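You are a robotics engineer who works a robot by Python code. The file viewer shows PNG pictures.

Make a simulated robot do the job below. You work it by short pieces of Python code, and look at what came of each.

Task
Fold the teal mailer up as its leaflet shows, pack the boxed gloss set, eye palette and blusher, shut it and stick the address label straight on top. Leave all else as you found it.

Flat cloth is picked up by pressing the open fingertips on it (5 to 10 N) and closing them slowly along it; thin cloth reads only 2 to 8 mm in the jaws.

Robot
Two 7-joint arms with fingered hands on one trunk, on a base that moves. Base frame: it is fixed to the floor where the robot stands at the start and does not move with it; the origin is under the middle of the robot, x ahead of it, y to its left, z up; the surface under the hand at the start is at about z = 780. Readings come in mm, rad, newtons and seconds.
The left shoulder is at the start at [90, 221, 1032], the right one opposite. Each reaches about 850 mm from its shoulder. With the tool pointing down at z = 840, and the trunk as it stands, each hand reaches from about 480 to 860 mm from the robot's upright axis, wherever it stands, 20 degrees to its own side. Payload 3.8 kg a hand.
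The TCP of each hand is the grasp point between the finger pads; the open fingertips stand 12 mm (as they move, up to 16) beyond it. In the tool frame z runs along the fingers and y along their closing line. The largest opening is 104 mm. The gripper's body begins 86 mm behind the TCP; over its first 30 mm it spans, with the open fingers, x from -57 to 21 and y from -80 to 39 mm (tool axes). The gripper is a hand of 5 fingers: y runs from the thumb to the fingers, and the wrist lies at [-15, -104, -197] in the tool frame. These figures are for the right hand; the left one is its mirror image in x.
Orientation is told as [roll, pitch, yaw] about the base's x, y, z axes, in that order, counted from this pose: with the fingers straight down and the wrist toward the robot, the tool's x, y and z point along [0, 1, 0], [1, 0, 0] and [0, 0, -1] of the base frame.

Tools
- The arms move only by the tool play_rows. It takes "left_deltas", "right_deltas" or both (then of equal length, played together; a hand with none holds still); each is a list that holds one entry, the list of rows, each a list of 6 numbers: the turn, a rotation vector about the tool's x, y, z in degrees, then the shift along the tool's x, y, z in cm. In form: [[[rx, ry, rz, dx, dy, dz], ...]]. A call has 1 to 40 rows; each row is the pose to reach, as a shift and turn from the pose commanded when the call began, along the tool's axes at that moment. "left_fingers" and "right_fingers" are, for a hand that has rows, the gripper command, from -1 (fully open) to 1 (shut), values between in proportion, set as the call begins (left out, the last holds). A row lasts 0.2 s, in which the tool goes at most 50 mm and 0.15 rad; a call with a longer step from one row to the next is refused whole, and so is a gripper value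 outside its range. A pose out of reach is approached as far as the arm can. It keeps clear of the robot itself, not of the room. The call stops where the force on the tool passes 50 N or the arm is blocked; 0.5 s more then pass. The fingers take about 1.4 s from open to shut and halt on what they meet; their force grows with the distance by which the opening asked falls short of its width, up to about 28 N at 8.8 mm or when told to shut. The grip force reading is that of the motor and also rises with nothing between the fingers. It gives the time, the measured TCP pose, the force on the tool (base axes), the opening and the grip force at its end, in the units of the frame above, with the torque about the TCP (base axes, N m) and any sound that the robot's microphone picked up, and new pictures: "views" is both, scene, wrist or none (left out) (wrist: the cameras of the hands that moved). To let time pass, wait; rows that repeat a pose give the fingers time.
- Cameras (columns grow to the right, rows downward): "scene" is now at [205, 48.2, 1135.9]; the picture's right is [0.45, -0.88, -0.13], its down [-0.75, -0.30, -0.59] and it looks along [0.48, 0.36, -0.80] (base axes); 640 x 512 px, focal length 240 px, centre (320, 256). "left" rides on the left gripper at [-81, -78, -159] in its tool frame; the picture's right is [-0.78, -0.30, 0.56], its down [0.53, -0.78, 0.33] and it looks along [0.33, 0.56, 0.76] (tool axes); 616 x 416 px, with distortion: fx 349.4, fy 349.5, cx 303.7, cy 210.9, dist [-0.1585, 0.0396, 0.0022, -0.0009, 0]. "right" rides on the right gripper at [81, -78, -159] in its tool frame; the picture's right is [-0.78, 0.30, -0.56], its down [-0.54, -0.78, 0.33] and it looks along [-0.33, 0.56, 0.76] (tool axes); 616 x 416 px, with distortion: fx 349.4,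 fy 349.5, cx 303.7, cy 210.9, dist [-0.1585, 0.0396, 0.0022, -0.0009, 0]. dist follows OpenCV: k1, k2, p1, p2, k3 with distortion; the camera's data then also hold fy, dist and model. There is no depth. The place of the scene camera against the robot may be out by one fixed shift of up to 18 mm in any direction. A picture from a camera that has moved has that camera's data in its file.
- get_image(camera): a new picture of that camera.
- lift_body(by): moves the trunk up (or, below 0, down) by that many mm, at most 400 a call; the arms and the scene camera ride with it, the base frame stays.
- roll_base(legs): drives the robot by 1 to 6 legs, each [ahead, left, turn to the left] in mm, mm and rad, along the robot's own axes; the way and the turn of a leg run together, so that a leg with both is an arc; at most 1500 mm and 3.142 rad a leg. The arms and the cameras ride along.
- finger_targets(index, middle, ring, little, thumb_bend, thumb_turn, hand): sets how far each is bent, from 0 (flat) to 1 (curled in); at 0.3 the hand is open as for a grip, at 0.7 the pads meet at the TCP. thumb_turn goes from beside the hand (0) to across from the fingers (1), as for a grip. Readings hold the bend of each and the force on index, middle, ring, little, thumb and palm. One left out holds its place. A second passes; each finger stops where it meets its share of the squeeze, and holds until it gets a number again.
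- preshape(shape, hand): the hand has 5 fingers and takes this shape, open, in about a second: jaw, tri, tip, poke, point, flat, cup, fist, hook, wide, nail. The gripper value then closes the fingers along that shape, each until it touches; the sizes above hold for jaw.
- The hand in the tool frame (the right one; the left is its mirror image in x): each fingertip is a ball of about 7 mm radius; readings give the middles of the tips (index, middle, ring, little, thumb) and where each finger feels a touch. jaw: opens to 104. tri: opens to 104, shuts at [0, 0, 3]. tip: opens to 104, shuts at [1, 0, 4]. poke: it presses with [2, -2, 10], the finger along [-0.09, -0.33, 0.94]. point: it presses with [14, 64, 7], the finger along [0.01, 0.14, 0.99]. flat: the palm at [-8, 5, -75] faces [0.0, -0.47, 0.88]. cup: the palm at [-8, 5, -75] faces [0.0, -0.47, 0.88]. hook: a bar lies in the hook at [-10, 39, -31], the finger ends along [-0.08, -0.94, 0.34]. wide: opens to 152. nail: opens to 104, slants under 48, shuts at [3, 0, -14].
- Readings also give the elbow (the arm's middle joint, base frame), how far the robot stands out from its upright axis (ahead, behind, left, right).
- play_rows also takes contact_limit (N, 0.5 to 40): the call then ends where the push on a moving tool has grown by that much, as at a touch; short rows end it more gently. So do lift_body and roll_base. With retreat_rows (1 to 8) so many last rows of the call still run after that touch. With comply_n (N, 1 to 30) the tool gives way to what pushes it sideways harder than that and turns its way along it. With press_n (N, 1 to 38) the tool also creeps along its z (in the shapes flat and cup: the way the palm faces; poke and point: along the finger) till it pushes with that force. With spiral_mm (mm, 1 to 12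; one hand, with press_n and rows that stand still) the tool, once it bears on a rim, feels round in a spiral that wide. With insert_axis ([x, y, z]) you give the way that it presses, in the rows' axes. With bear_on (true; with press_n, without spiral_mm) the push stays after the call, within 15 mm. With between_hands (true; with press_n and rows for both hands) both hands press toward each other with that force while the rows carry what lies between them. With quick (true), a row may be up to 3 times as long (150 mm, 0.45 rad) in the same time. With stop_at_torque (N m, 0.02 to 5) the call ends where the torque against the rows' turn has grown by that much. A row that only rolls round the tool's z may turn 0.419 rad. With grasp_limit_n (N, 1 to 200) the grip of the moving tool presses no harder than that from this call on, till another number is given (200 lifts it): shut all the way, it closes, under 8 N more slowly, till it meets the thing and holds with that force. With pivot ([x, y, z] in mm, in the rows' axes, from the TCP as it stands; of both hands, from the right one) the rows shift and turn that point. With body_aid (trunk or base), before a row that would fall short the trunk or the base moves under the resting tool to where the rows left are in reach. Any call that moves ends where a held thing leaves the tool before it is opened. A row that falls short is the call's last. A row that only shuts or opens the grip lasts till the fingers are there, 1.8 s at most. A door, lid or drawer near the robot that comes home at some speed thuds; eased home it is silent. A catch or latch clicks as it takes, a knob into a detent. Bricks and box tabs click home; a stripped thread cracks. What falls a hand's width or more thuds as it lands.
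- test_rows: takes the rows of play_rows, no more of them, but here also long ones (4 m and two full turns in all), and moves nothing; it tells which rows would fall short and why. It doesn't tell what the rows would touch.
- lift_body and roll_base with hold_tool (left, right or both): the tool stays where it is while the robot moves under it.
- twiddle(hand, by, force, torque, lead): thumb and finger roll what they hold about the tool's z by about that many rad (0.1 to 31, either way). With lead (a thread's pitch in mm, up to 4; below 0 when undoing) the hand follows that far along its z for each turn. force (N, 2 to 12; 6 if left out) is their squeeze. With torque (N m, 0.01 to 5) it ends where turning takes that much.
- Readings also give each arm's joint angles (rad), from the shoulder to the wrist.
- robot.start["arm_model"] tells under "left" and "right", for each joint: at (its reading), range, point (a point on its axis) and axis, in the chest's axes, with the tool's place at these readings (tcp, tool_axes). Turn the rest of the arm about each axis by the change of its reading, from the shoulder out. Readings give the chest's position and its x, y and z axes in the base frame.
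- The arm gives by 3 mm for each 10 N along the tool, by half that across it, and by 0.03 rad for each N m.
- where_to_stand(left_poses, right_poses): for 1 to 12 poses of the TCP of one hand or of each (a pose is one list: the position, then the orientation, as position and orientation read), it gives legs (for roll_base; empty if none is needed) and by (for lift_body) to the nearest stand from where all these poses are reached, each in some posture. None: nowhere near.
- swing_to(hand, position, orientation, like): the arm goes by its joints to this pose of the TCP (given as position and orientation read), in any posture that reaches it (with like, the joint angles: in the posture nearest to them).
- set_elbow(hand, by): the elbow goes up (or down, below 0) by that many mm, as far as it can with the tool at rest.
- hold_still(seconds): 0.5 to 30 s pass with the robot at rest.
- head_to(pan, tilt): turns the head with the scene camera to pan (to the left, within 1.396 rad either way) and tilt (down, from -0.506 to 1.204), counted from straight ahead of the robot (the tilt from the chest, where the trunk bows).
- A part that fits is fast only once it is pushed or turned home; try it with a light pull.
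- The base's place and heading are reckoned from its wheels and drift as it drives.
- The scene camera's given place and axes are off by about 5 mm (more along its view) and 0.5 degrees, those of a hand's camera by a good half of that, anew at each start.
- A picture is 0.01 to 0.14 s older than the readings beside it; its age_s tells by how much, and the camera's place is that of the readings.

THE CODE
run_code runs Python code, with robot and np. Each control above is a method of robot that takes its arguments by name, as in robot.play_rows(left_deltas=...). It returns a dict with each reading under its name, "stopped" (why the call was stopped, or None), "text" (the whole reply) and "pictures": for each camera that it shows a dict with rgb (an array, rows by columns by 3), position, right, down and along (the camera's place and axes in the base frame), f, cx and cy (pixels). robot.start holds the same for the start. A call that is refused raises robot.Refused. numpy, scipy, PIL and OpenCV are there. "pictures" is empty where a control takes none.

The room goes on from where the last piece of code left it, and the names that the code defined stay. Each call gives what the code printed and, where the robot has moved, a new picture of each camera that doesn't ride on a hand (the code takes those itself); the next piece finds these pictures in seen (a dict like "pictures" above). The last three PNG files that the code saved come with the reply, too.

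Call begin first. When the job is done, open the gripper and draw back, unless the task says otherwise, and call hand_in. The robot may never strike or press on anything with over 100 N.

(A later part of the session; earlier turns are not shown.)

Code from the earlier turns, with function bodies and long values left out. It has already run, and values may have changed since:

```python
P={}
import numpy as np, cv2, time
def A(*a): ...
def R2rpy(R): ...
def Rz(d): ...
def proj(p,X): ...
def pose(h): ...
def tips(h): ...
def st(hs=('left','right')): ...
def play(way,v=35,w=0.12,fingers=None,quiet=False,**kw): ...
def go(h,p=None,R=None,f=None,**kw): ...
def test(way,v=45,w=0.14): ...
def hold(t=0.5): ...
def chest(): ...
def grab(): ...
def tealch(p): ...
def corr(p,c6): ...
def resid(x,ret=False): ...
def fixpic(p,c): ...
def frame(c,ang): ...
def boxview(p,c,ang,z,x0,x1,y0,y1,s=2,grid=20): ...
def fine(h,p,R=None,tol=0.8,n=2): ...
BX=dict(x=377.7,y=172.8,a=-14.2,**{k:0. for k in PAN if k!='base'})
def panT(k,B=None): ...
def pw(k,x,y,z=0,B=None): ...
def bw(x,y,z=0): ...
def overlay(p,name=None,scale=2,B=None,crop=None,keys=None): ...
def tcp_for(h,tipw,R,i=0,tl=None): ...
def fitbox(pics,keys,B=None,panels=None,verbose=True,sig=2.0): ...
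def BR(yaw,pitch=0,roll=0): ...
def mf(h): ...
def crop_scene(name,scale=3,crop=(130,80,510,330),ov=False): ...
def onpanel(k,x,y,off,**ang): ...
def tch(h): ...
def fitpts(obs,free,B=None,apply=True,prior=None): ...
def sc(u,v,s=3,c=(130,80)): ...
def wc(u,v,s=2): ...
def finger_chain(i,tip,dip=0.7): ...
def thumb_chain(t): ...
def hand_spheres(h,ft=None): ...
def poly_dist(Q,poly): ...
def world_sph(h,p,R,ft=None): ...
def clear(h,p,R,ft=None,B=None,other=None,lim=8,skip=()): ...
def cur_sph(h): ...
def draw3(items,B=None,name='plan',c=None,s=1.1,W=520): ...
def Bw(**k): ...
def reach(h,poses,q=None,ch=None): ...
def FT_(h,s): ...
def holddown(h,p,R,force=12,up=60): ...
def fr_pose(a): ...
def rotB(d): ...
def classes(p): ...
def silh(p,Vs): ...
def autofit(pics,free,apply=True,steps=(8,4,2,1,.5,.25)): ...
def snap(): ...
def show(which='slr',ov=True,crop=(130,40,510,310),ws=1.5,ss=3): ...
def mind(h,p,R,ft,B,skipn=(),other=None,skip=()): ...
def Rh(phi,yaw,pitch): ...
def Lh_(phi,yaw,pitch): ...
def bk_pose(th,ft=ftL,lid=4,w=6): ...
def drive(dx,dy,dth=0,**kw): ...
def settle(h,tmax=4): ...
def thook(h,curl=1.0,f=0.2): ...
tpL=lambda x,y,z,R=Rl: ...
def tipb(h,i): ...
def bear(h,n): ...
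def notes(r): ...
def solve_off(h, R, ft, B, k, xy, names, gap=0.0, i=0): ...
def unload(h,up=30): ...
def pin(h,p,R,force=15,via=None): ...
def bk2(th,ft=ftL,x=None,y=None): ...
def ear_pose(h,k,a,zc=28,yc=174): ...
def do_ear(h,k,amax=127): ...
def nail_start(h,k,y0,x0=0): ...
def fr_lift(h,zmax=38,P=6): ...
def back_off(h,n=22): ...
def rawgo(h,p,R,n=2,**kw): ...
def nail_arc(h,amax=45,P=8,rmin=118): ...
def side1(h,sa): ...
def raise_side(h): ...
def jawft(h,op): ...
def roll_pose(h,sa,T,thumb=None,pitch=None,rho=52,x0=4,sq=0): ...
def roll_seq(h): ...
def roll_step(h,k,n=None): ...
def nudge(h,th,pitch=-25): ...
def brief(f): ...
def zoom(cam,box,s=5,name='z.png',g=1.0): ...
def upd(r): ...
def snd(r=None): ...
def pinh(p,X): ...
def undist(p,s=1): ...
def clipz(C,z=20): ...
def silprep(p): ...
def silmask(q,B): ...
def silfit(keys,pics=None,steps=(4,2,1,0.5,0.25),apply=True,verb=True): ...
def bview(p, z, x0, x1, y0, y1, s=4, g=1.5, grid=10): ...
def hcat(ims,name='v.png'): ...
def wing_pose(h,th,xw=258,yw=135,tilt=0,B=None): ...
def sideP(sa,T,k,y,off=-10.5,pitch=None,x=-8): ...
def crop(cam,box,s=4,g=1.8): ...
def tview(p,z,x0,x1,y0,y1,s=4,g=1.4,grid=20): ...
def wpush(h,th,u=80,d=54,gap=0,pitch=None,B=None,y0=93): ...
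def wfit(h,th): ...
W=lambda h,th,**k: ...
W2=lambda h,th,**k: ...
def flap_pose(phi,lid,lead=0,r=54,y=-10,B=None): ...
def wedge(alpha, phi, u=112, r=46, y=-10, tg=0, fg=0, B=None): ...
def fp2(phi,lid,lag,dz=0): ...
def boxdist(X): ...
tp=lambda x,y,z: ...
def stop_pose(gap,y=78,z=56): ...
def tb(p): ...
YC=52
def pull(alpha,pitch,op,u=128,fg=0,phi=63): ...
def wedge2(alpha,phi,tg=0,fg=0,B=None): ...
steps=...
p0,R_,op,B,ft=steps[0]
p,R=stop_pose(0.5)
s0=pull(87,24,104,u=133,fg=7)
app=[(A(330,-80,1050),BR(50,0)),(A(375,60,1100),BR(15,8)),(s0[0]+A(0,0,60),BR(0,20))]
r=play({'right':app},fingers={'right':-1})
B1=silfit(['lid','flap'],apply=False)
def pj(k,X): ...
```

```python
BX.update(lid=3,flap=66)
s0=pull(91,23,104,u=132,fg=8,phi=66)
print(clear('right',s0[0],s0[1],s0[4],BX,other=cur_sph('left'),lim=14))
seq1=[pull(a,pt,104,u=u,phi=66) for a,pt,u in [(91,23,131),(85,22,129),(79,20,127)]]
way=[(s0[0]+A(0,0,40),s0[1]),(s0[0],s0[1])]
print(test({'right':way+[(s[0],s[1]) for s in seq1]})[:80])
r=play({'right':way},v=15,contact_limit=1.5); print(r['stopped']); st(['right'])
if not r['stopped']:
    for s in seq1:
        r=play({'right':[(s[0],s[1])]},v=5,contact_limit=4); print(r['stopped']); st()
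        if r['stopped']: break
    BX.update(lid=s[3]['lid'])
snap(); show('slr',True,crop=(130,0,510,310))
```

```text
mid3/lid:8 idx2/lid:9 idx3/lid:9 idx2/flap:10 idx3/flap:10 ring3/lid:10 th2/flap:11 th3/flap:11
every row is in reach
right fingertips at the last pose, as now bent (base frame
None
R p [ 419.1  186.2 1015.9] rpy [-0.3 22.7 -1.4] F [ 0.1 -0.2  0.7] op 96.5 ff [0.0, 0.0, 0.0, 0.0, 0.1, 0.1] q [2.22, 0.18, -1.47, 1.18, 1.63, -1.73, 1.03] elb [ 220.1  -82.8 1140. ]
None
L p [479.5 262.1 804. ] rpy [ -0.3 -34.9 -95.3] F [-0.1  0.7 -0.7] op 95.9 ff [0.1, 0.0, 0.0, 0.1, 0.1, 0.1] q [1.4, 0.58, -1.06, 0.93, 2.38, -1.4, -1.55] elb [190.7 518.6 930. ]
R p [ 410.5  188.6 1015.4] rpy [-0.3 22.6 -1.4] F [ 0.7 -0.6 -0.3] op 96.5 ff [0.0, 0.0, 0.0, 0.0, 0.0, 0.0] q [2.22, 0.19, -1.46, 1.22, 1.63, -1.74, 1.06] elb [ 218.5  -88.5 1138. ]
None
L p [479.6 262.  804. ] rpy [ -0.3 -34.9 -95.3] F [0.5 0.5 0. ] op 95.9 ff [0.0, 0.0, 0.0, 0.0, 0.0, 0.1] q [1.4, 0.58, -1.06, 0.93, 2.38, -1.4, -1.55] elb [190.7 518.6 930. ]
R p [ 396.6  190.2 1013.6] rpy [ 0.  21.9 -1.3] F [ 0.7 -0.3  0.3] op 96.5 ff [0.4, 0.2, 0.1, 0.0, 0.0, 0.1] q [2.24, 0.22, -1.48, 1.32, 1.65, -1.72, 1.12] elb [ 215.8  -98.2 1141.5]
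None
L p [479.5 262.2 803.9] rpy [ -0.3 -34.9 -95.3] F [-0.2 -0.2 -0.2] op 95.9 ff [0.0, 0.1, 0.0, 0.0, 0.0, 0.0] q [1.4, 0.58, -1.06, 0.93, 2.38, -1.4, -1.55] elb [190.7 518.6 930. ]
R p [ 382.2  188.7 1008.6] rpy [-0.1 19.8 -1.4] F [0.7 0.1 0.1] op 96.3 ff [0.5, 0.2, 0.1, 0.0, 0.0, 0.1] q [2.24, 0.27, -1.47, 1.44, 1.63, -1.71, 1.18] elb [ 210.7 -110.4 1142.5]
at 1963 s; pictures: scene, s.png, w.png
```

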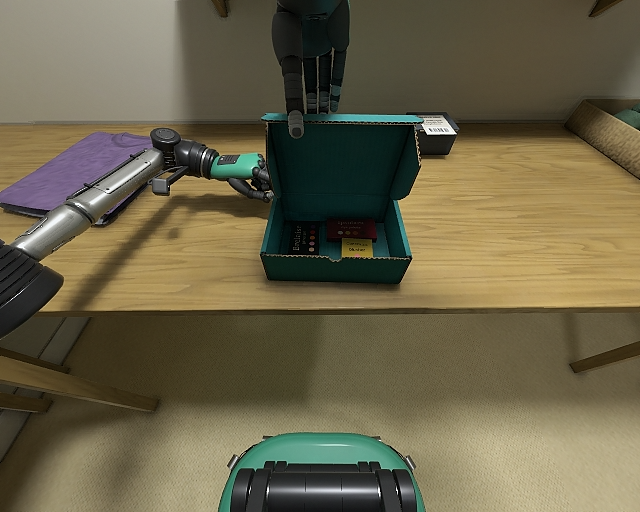

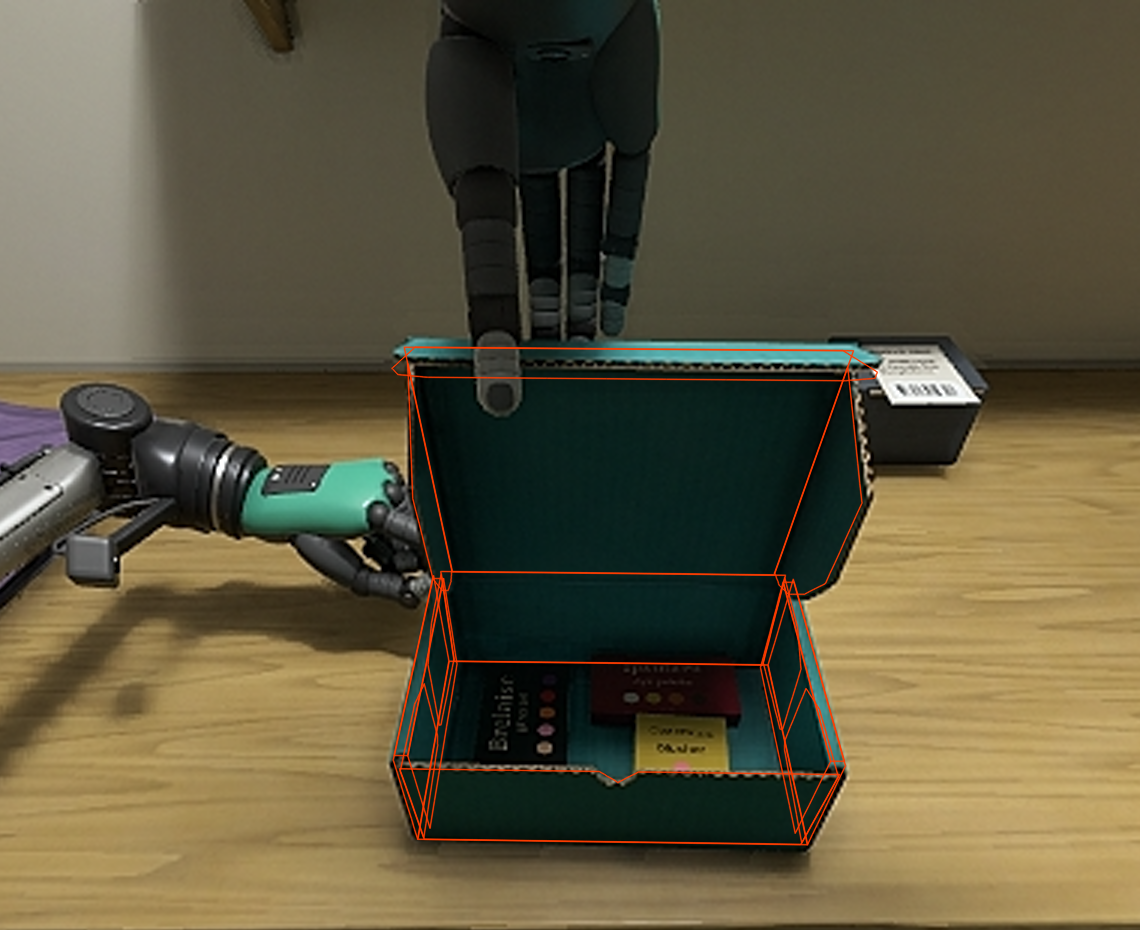

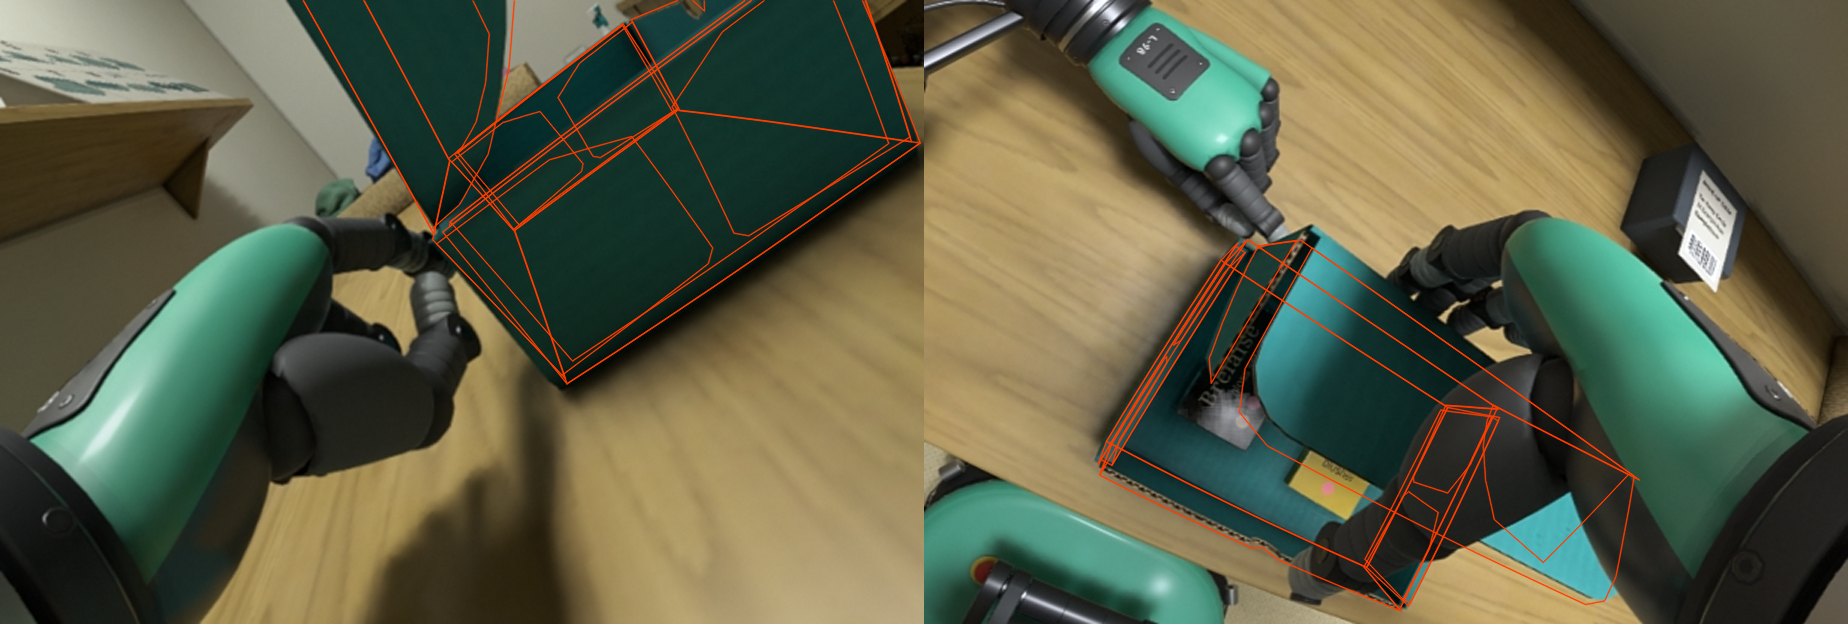

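```python
z1=crop('s',(370,150,430,270),7,1.8)
s=pull(72,18,104,u=126,phi=66)
r=play({'right':[(s[0],s[1])]},v=4,contact_limit=2.5); print(r['stopped']); st(); print(mf('right'))
BX.update(lid=s[3]['lid'])
snap()
z2=crop('s',(370,150,430,270),7,1.8); z3=crop('s',(245,150,305,270),7,1.8)
hcat([z3,z1,z2],'v.png')
```

```text
None
L p [479.6 262.1 803.8] rpy [ -0.3 -34.9 -95.3] F [ 0.4  0.4 -0.4] op 95.9 ff [0.0, 0.0, 0.1, 0.0, 0.1, 0.1] q [1.4, 0.58, -1.06, 0.93, 2.38, -1.4, -1.55] elb [190.7 518.6 930. ]
R p [ 368.3  188.5 1005.1] rpy [ 0.1 18.1 -1. ] F [0.7 0.9 0.4] op 101.7 ff [1.0, 0.0, 0.1, 0.1, 0.0, 0.0] q [2.24, 0.3, -1.46, 1.54, 1.62, -1.7, 1.25] elb [ 212.  -120.7 1141.5]
[0.7 0.1 0.1]
at 1967 s; pictures: scene, v.png
```

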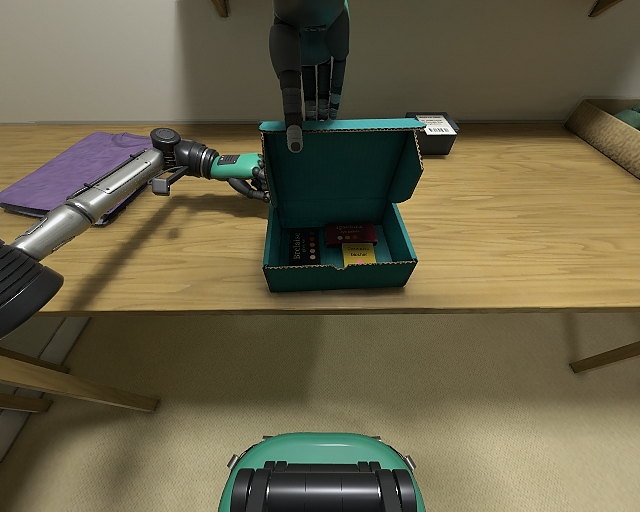

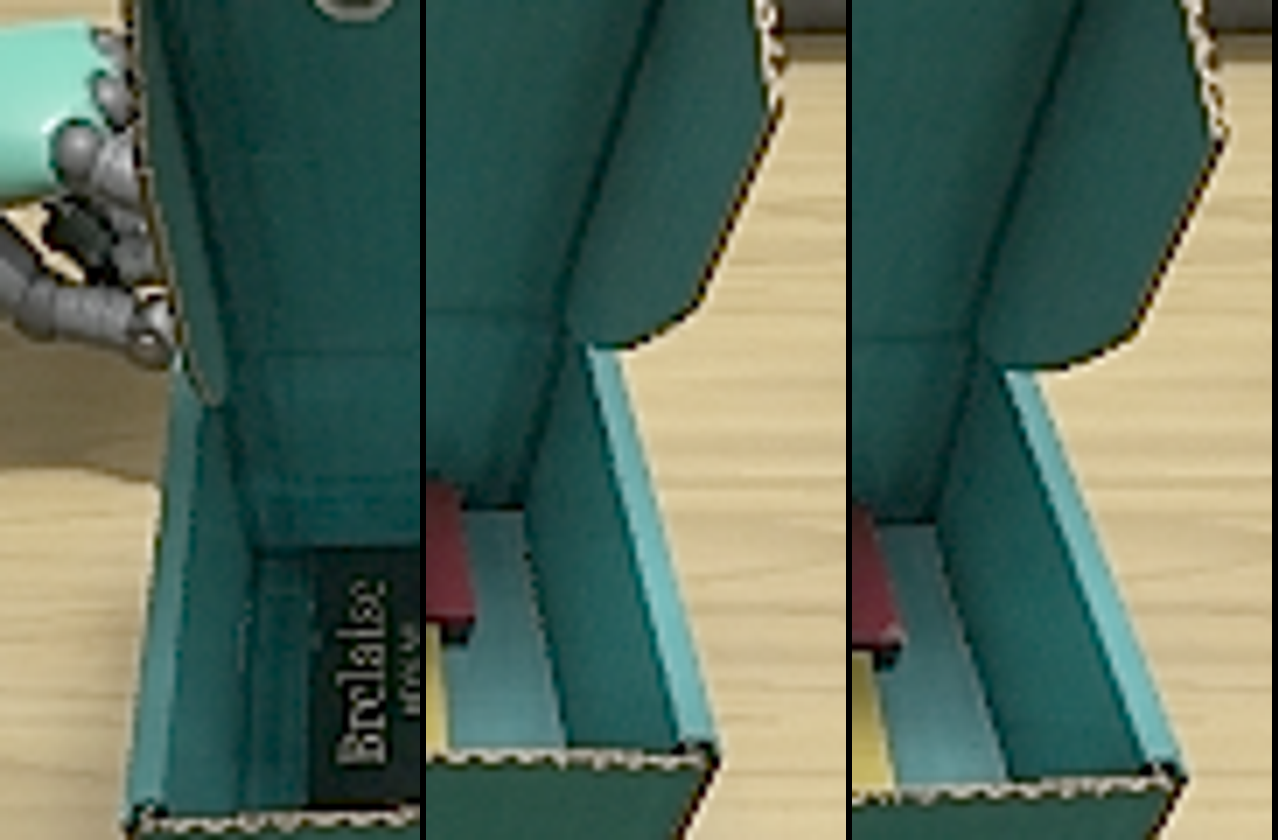

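```python
silfit(['x','y','a'],[P['s']])
silfit(['x','y','a','lid','flap'])
print(BX)
show('slr',True,crop=(200,60,480,310),ss=4)
```

```text
silfit {'x': 355.8, 'y': 135.7, 'a': 4.8} gain 2618
silfit {'x': 351.8, 'y': 135.2, 'a': 2.4, 'lid': 14.5, 'flap': 63.0} gain 10473
{'x': 351.8, 'y': 135.2, 'a': 2.4000000000000012, 'front': 86, 'back': 86.0, 'lid': 14.5, 'flap': 63.0, 'feL': 90, 'beL': 90, 'wL': 95, 'sL': 90, 'tL': 90, 'iL': 90, 'feR': 90, 'beR': 90, 'wR': 87, 'sR': 90, 'tR': 90, 'iR': 90}
at 1967 s; pictures: s.png, w.png
```

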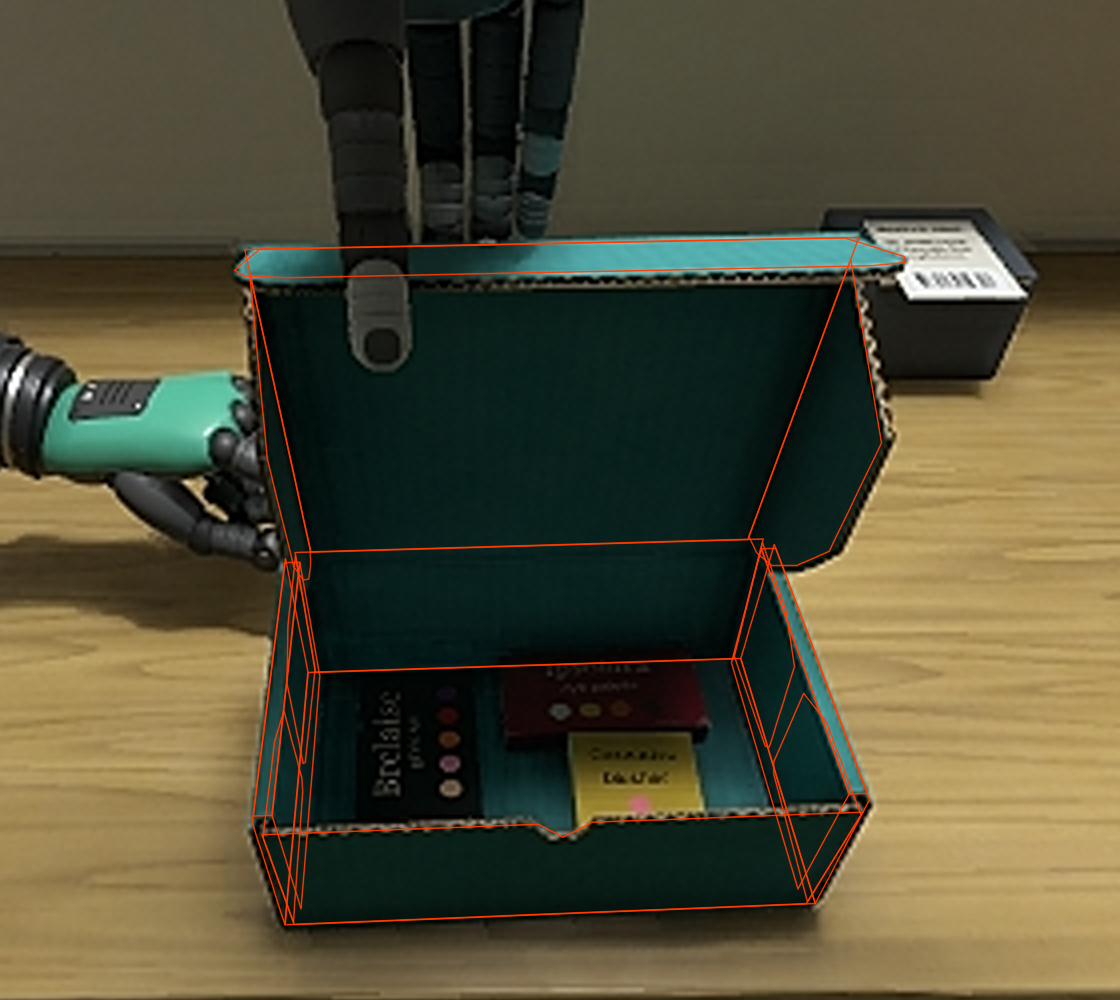

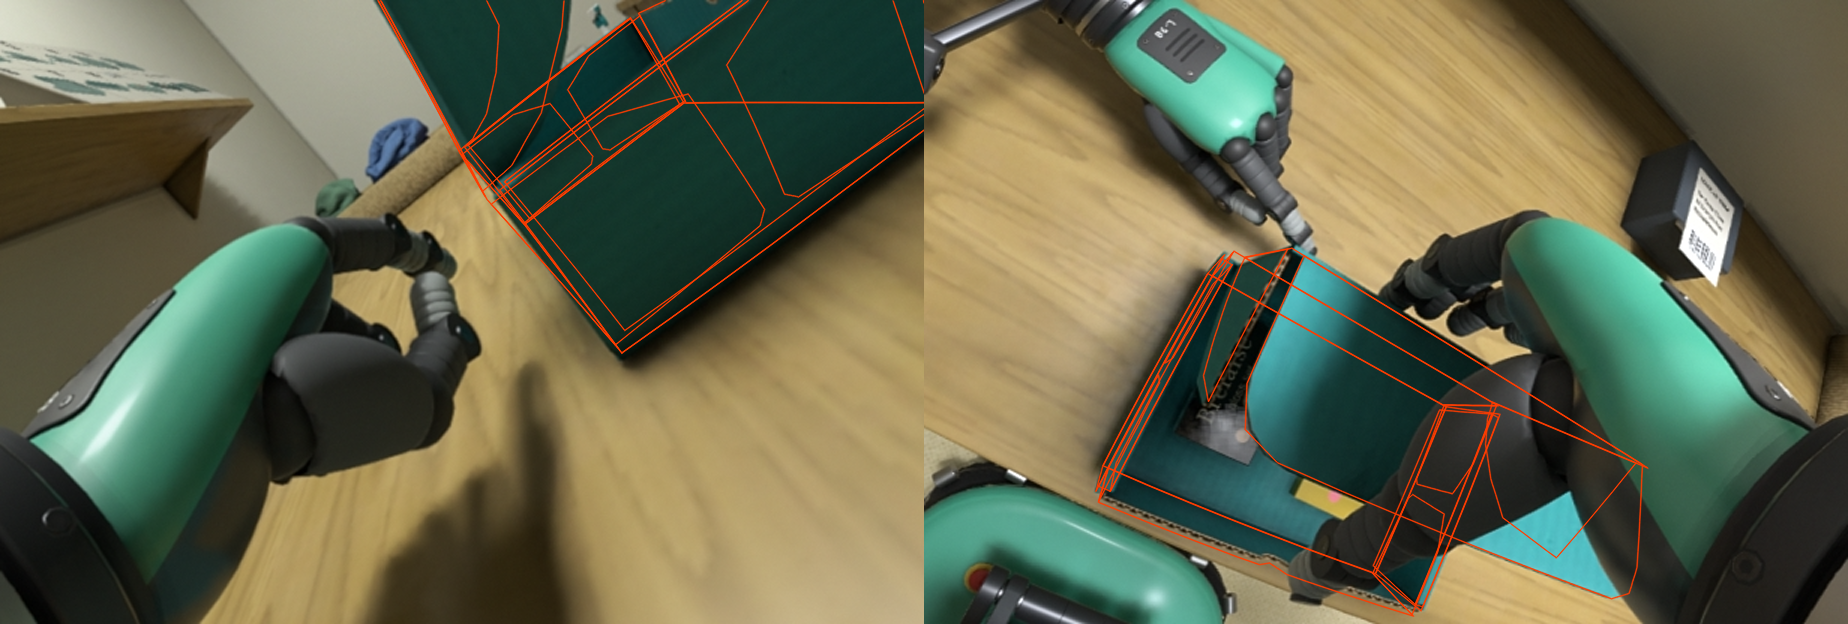

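```python
BX.update(a=3.5,x=353.5)
s1=pull(86,20,104,u=129,fg=2); s0=pull(91,22,104,u=132,fg=7)
r=play({'right':[(s1[0],s1[1]),(s0[0],s0[1]),(s0[0]+A(0,0,50),s0[1])]},v=12)
go('right',s0[0]+A(15,0,55),s0[1],f=1-62/52); settle('right')
BX.update(lid=4,flap=64)
snap()
silfit(['x','y','a'],[P['s']])
silfit(['lid','flap'])
silfit(['x','y','a'],[P['s']])
print(silfit(['x','y','a','lid','flap'],apply=False) and '')
st(); print(tips('right'))
show('slr',True,crop=(200,20,480,310),ss=3)
```

```text
silfit {'x': 349.5, 'y': 134.4, 'a': 1.9} gain 714
silfit {'lid': 9, 'flap': 63.8} gain 13067
silfit {'x': 352.2, 'y': 135.2, 'a': 2.6} gain 1434
silfit {'x': 350.2, 'y': 136.2, 'a': 2.6, 'lid': 9, 'flap': 64.2} gain 683

L p [479.6 262.1 803.9] rpy [ -0.3 -34.9 -95.3] F [-0.6  0.7 -0.5] op 95.9 ff [0.0, 0.0, 0.1, 0.0, 0.0, 0.0] q [1.4, 0.58, -1.06, 0.92, 2.38, -1.4, -1.56] elb [189.8 515.  934.7]
R p [ 412.4  189.2 1071.6] rpy [ 0.2 21.9  3.5] F [-0.8  0.7 -0.4] op 62.7 ff [0.0, 0.0, 0.0, 0.0, 0.1, 0.1] q [2.3, 0.13, -1.42, 1.07, 1.66, -1.79, 0.9] elb [ 210.6  -71.  1164.8]
[[ 446.4  196.4 1053.6]
 [ 446.1  179.6 1053.6]
 [ 450.1  164.1 1057.2]
 [ 455.6  149.  1067.9]
 [ 375.1  187.2 1083.6]]
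at 1972 s; pictures: scene, s.png, w.png
```

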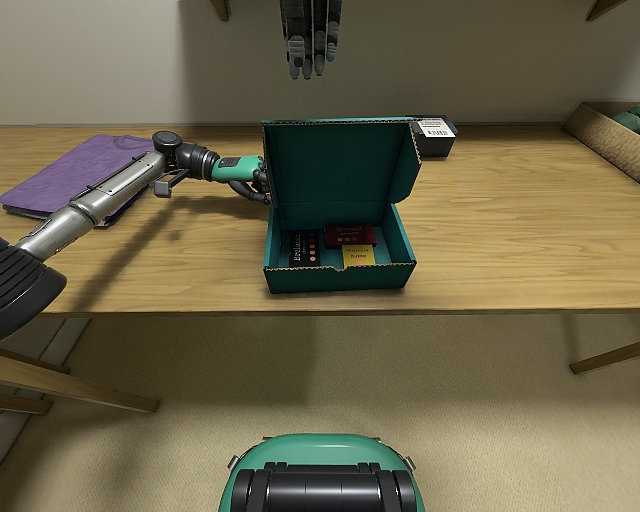

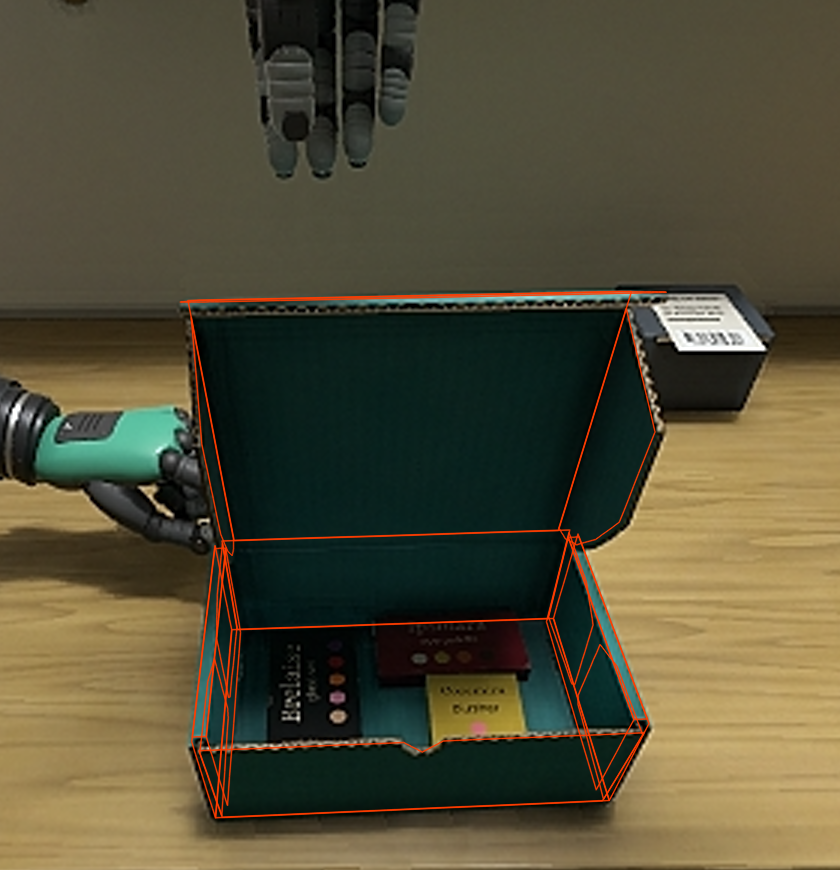

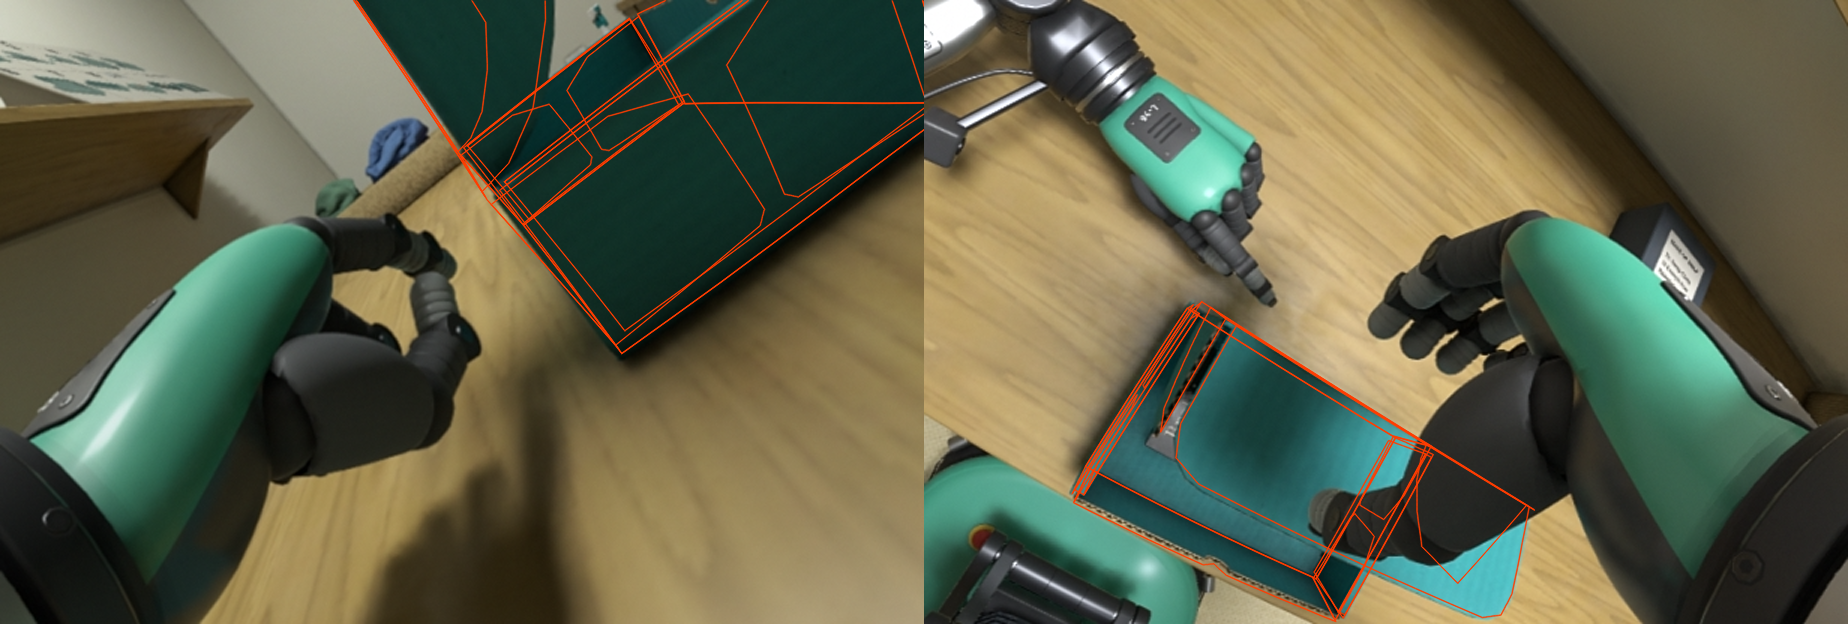

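```python
BX.update(x=351.8,y=135.4,a=2.6,lid=9,flap=64); Rb=Rz(BX['a'])
p,R=stop_pose(4); go('left',p,R,v=10)
p,R=stop_pose(0.5); r=go('left',p,R,v=2,contact_limit=0.8); print(r['stopped'],tipb('left',0))
def tw(alpha,phi,op=62,r=48,tg=0,pmax=22,pmin=-37,y=None):
    B=dict(BX); B.update(lid=180-alpha-B['back'],flap=phi)
    p,R,op0,_,_=wedge2(alpha,phi)
    pitch=np.degrees(R2rpy(R))[1]
    R=BR(0,float(np.clip(pitch,pmin,pmax))); ft=jawft('right',op)
    Pt=pw('flap',302+r,YC if y is None else y,-(10.2+tg),B)
    return Pt-R@ft[4],R,op,B,ft
seqT=[(85,64),(81,68),(76,73),(69,79),(62,84),(55,89),(48,95),(42,100),(36,104),(31,106),(27,106),(23,106)]
for a in seqT:
    p,R,op,B,ft=tw(*a)
    print(a,tb(p),np.degrees(R2rpy(R)).round(1),'tip',tb(pw('flap',371,0,0,B)),clear('right',p,R,ft,B,other=cur_sph('left'),lim=8))
s=tw(85,64,tg=10)
print(test({'right':[(s[0],s[1])]+[tw(*a)[:2] for a in seqT]})[:200])
print(reach('right',[(s[0],s[1])]+[tw(*a)[:2] for a in seqT]))
R_=pose('right')[1]; print((tips('right')-pose('right')[0])@R_, jawft('right',62))
```

```text
None [91.2 79.5 53.3]
(85, 64) [ 64.4  52.  239. ] [-0.  22.   2.6] tip [  4.7   0.  249. ] th3/flap:1
(81, 68) [ 50.7  52.  231.7] [-0.  22.   2.6] tip [ -8.5   0.  238.5] th3/flap:1
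(76, 73) [ 34.9  52.  221. ] [-0.  22.   2.6] tip [-23.   0. 224.] th3/flap:1
(69, 79) [ 16.3  52.  206.2] [-0.  19.5  2.6] tip [-39.5   0.  202.9] th3/flap:1 mid3/lid:2 idx3/lid:3 ring3/lid:5
(62, 84) [  1.6  52.  194.4] [ 0.  10.2  2.6] tip [-52.2   0.  181.4] th3/flap:1 mid3/lid:3 idx3/lid:3 ring3/lid:6
(55, 89) [-11.  52. 181.] [0.  1.1 2.6] tip [-61.    0.  159.1] th3/flap:1 mid3/lid:4 idx3/lid:4 ring3/lid:6
(48, 95) [-20.9  52.  166.2] [ 0.  -8.4  2.6] tip [-65.2   0.  135.8] th3/flap:1 mid3/lid:5 idx3/lid:5 ring3/lid:7
(42, 100) [-27.3  52.  153.1] [  0.  -16.4   2.6] tip [-65.8   0.  116.7] th3/flap:1 mid3/lid:6 idx3/lid:6
(36, 104) [-32.5  52.  139.9] [ -0.  -23.7   2.6] tip [-65.  -0.  99.] th3/flap:1 mid3/lid:7 idx3/lid:7
(31, 106) [-36.3  52.  129. ] [  0.  -28.9   2.6] tip [-64.2   0.   85.4] th3/flap:1 mid3/lid:7 idx3/lid:7
(27, 106) [-39.8  52.  120.5] [  0.  -32.7   2.6] tip [-64.6   0.   75.2] th3/flap:1 mid3/lid:7 idx3/lid:7
(23, 106) [-42.6  52.  111.9] [ -0.  -36.7   2.6] tip [-64.3  -0.   64.9] th3/flap:1 mid3/lid:7 idx3/lid:7
every row is in reach
right fingertips at the last pose, as now bent (base frame): [[270.0, 281.0, 914.0], [276.0, 265.0, 914.0], [280.0, 250.0, 918.0], [279.0, 233.0, 928.0], [214.0, 255.0, 869.0]]
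('0.32 0.34 0.35 0.36 0.40 0.45 0.47 0.37 0.26 0.17 0.13 0.11 0.09', [2.07, 0.33, -1.86, 2.42, 0.39, -1.89, 1.99])
[[  5.2  38.6   3.9]
 [-11.6  37.4   4.3]
 [-27.3  38.9  -0.2]
 [-42.7  39.1 -11.9]
 [  0.3 -39.1   2.8]] [[  6.   38.2   3.5]
 [-11.   38.2   4. ]
 [-28.   38.8   0. ]
 [-43.   38.6 -14.5]
 [  0.  -38.2   2.5]]
at 1973 s; pictures: scene
```

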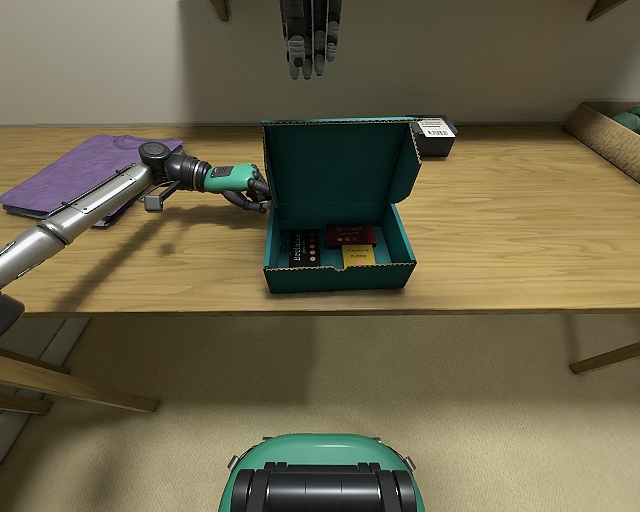

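```python
def stepT(a,lim=4,v=4,**kw):
    s=tw(*a,**kw)
    r=play({'right':[(s[0],s[1])]},v=v,contact_limit=lim)
    hold(0.5)
    print(a,r['stopped'],'FR',(Rb.T@mf('right')).round(1),'FL',(Rb.T@mf('left')).round(1),'th',tipb('right',4),tch('right'))
    BX.update(lid=s[3]['lid'],flap=s[3]['flap'])
    return r
s=tw(85,64,tg=10); go('right',s[0],s[1],v=15)
for a in [(85,64),(81,68),(76,73),(69,79)]:
    r=stepT(a)
    if r['stopped']: break
st(); snap(); show('slr',True,crop=(200,60,480,310),ss=4)
```

```text
(85, 64) None FR [-0.1 -0.  -0.3] FL [ 0.1 -0.2  0.3] th [ 26.7  53.5 249.8] None
(81, 68) None FR [0.4 0.2 0.2] FL [-0.3 -0.3 -0.1] th [ 13.   52.2 242.5] [None, None, None, None, [2.9, -42.9, 12.1]]
(76, 73) None FR [ 0.1 -0.1  0.9] FL [0.2 0.  0. ] th [ -2.3  52.  235.8] [None, None, None, None, [1.4, -38.1, 9.7]]
(69, 79) None FR [0.6 0.1 1.6] FL [-0.2  0.1 -0.2] th [-20.9  49.7 216.4] [None, None, None, None, [0.1, -36.4, 8.0]]
L p [455.9 268.5 801.5] rpy [ -0.3 -35.3 -91.6] F [-0.5  0.8  0. ] op 95.9 ff [0.0, 0.0, 0.0, 0.0, 0.0, 0.0] q [1.3, 0.74, -1.03, 1.2, 2.39, -1.25, -1.48] elb [161.2 557.7 920.5]
R p [365.8 186.4 989.3] rpy [-0.1 19.7  2.4] F [1.  0.4 0.7] op 61.1 ff [0.0, 0.0, 0.0, 0.0, 1.1, 0.0] q [2.21, 0.32, -1.47, 1.55, 1.62, -1.68, 1.19] elb [ 215.3 -126.7 1133.9]
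at 1986 s; pictures: scene, s.png, w.png
```

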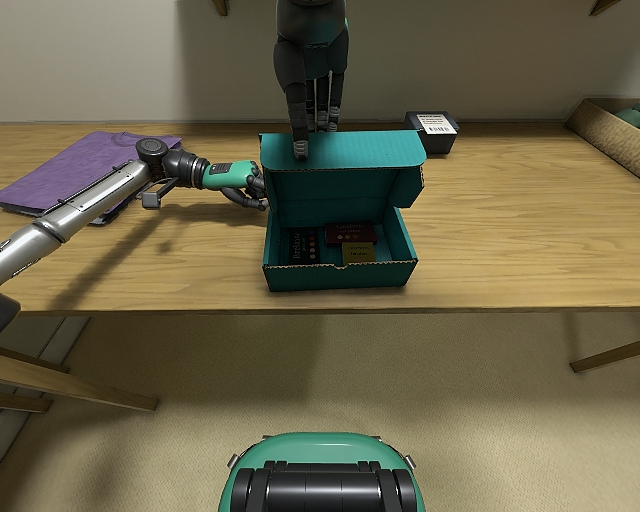

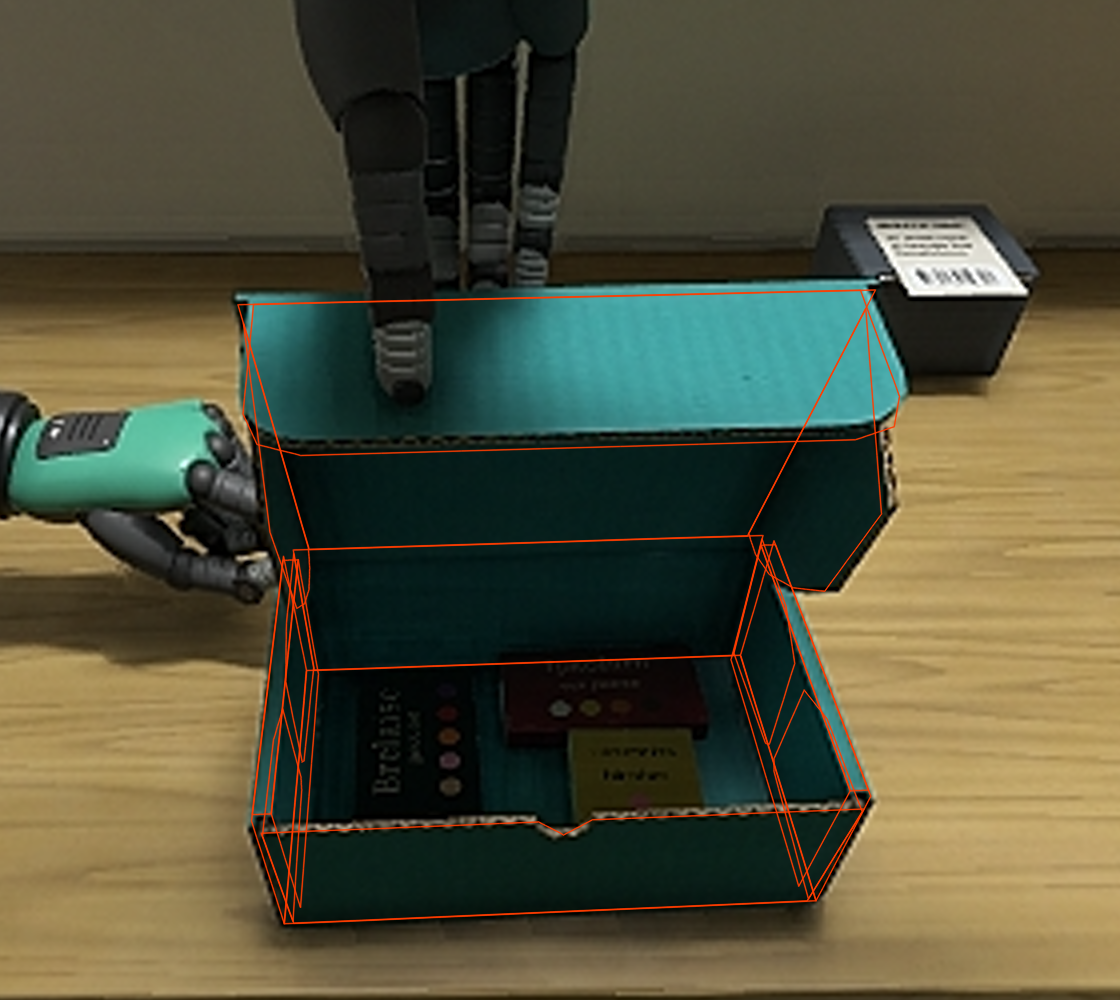

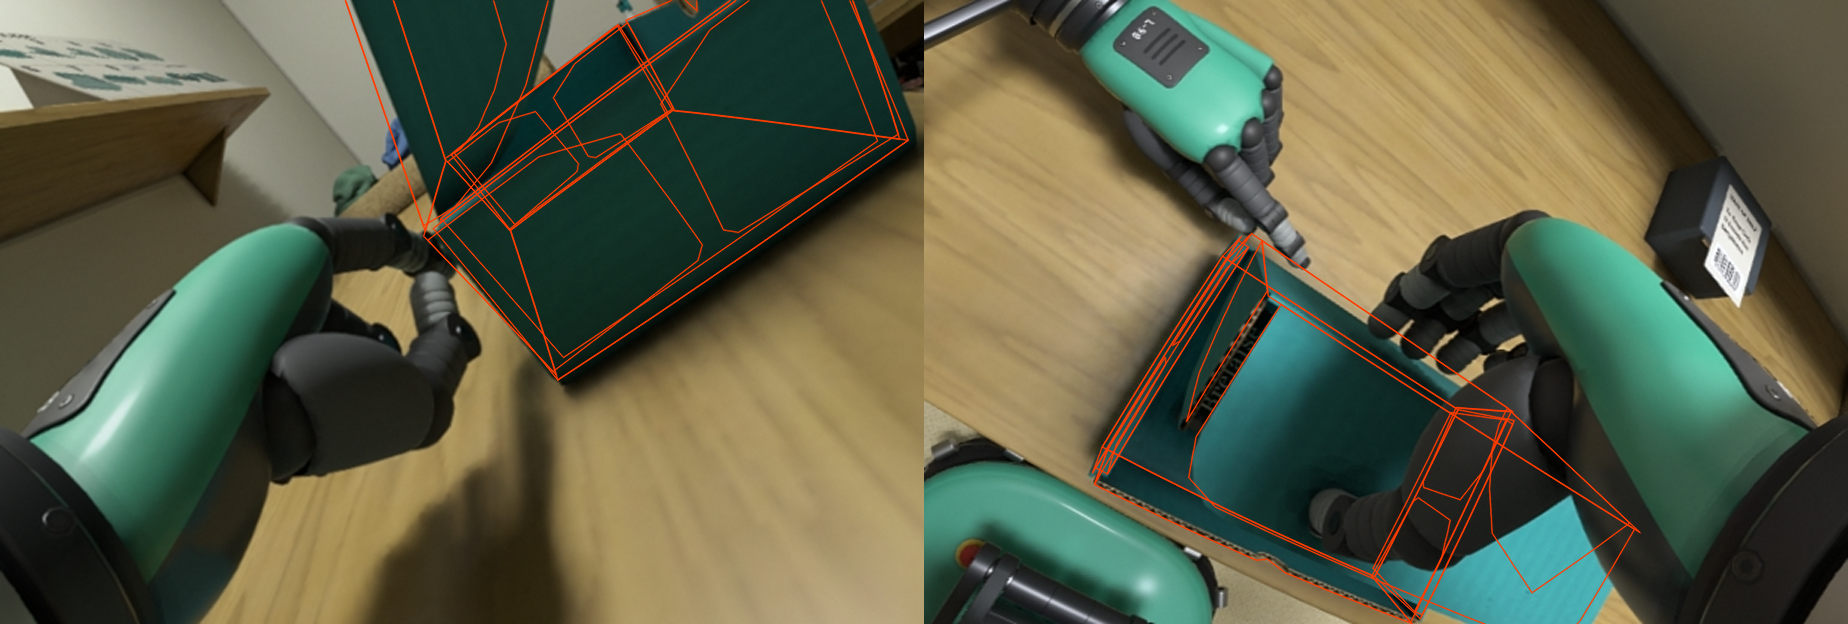

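```python
zs=[]
for a in [(62,84),(55,89)]:
    r=stepT(a,lim=3)
    snap(); zs.append(crop('s',(375,160,435,280),6,1.8))
    if r['stopped']: break
zs.append(crop('s',(245,160,305,280),6,1.8))
show('slr',True,crop=(200,100,480,310),ss=4); hcat(zs,'v.png')
```

```text
(62, 84) None FR [-0.4 -1.3  2.2] FL [-0.4  0.4  0.1] th [-39.7  53.2 198.7] [None, None, None, None, [0.5, -35.7, 8.9]]
(55, 89) None FR [-0.3  0.8  2.1] FL [0.  0.1 0. ] th [-53.   52.9 178.9] [None, None, None, None, [0.0, -35.0, 8.3]]
at 1992 s; pictures: scene, s.png, w.png, v.png
```

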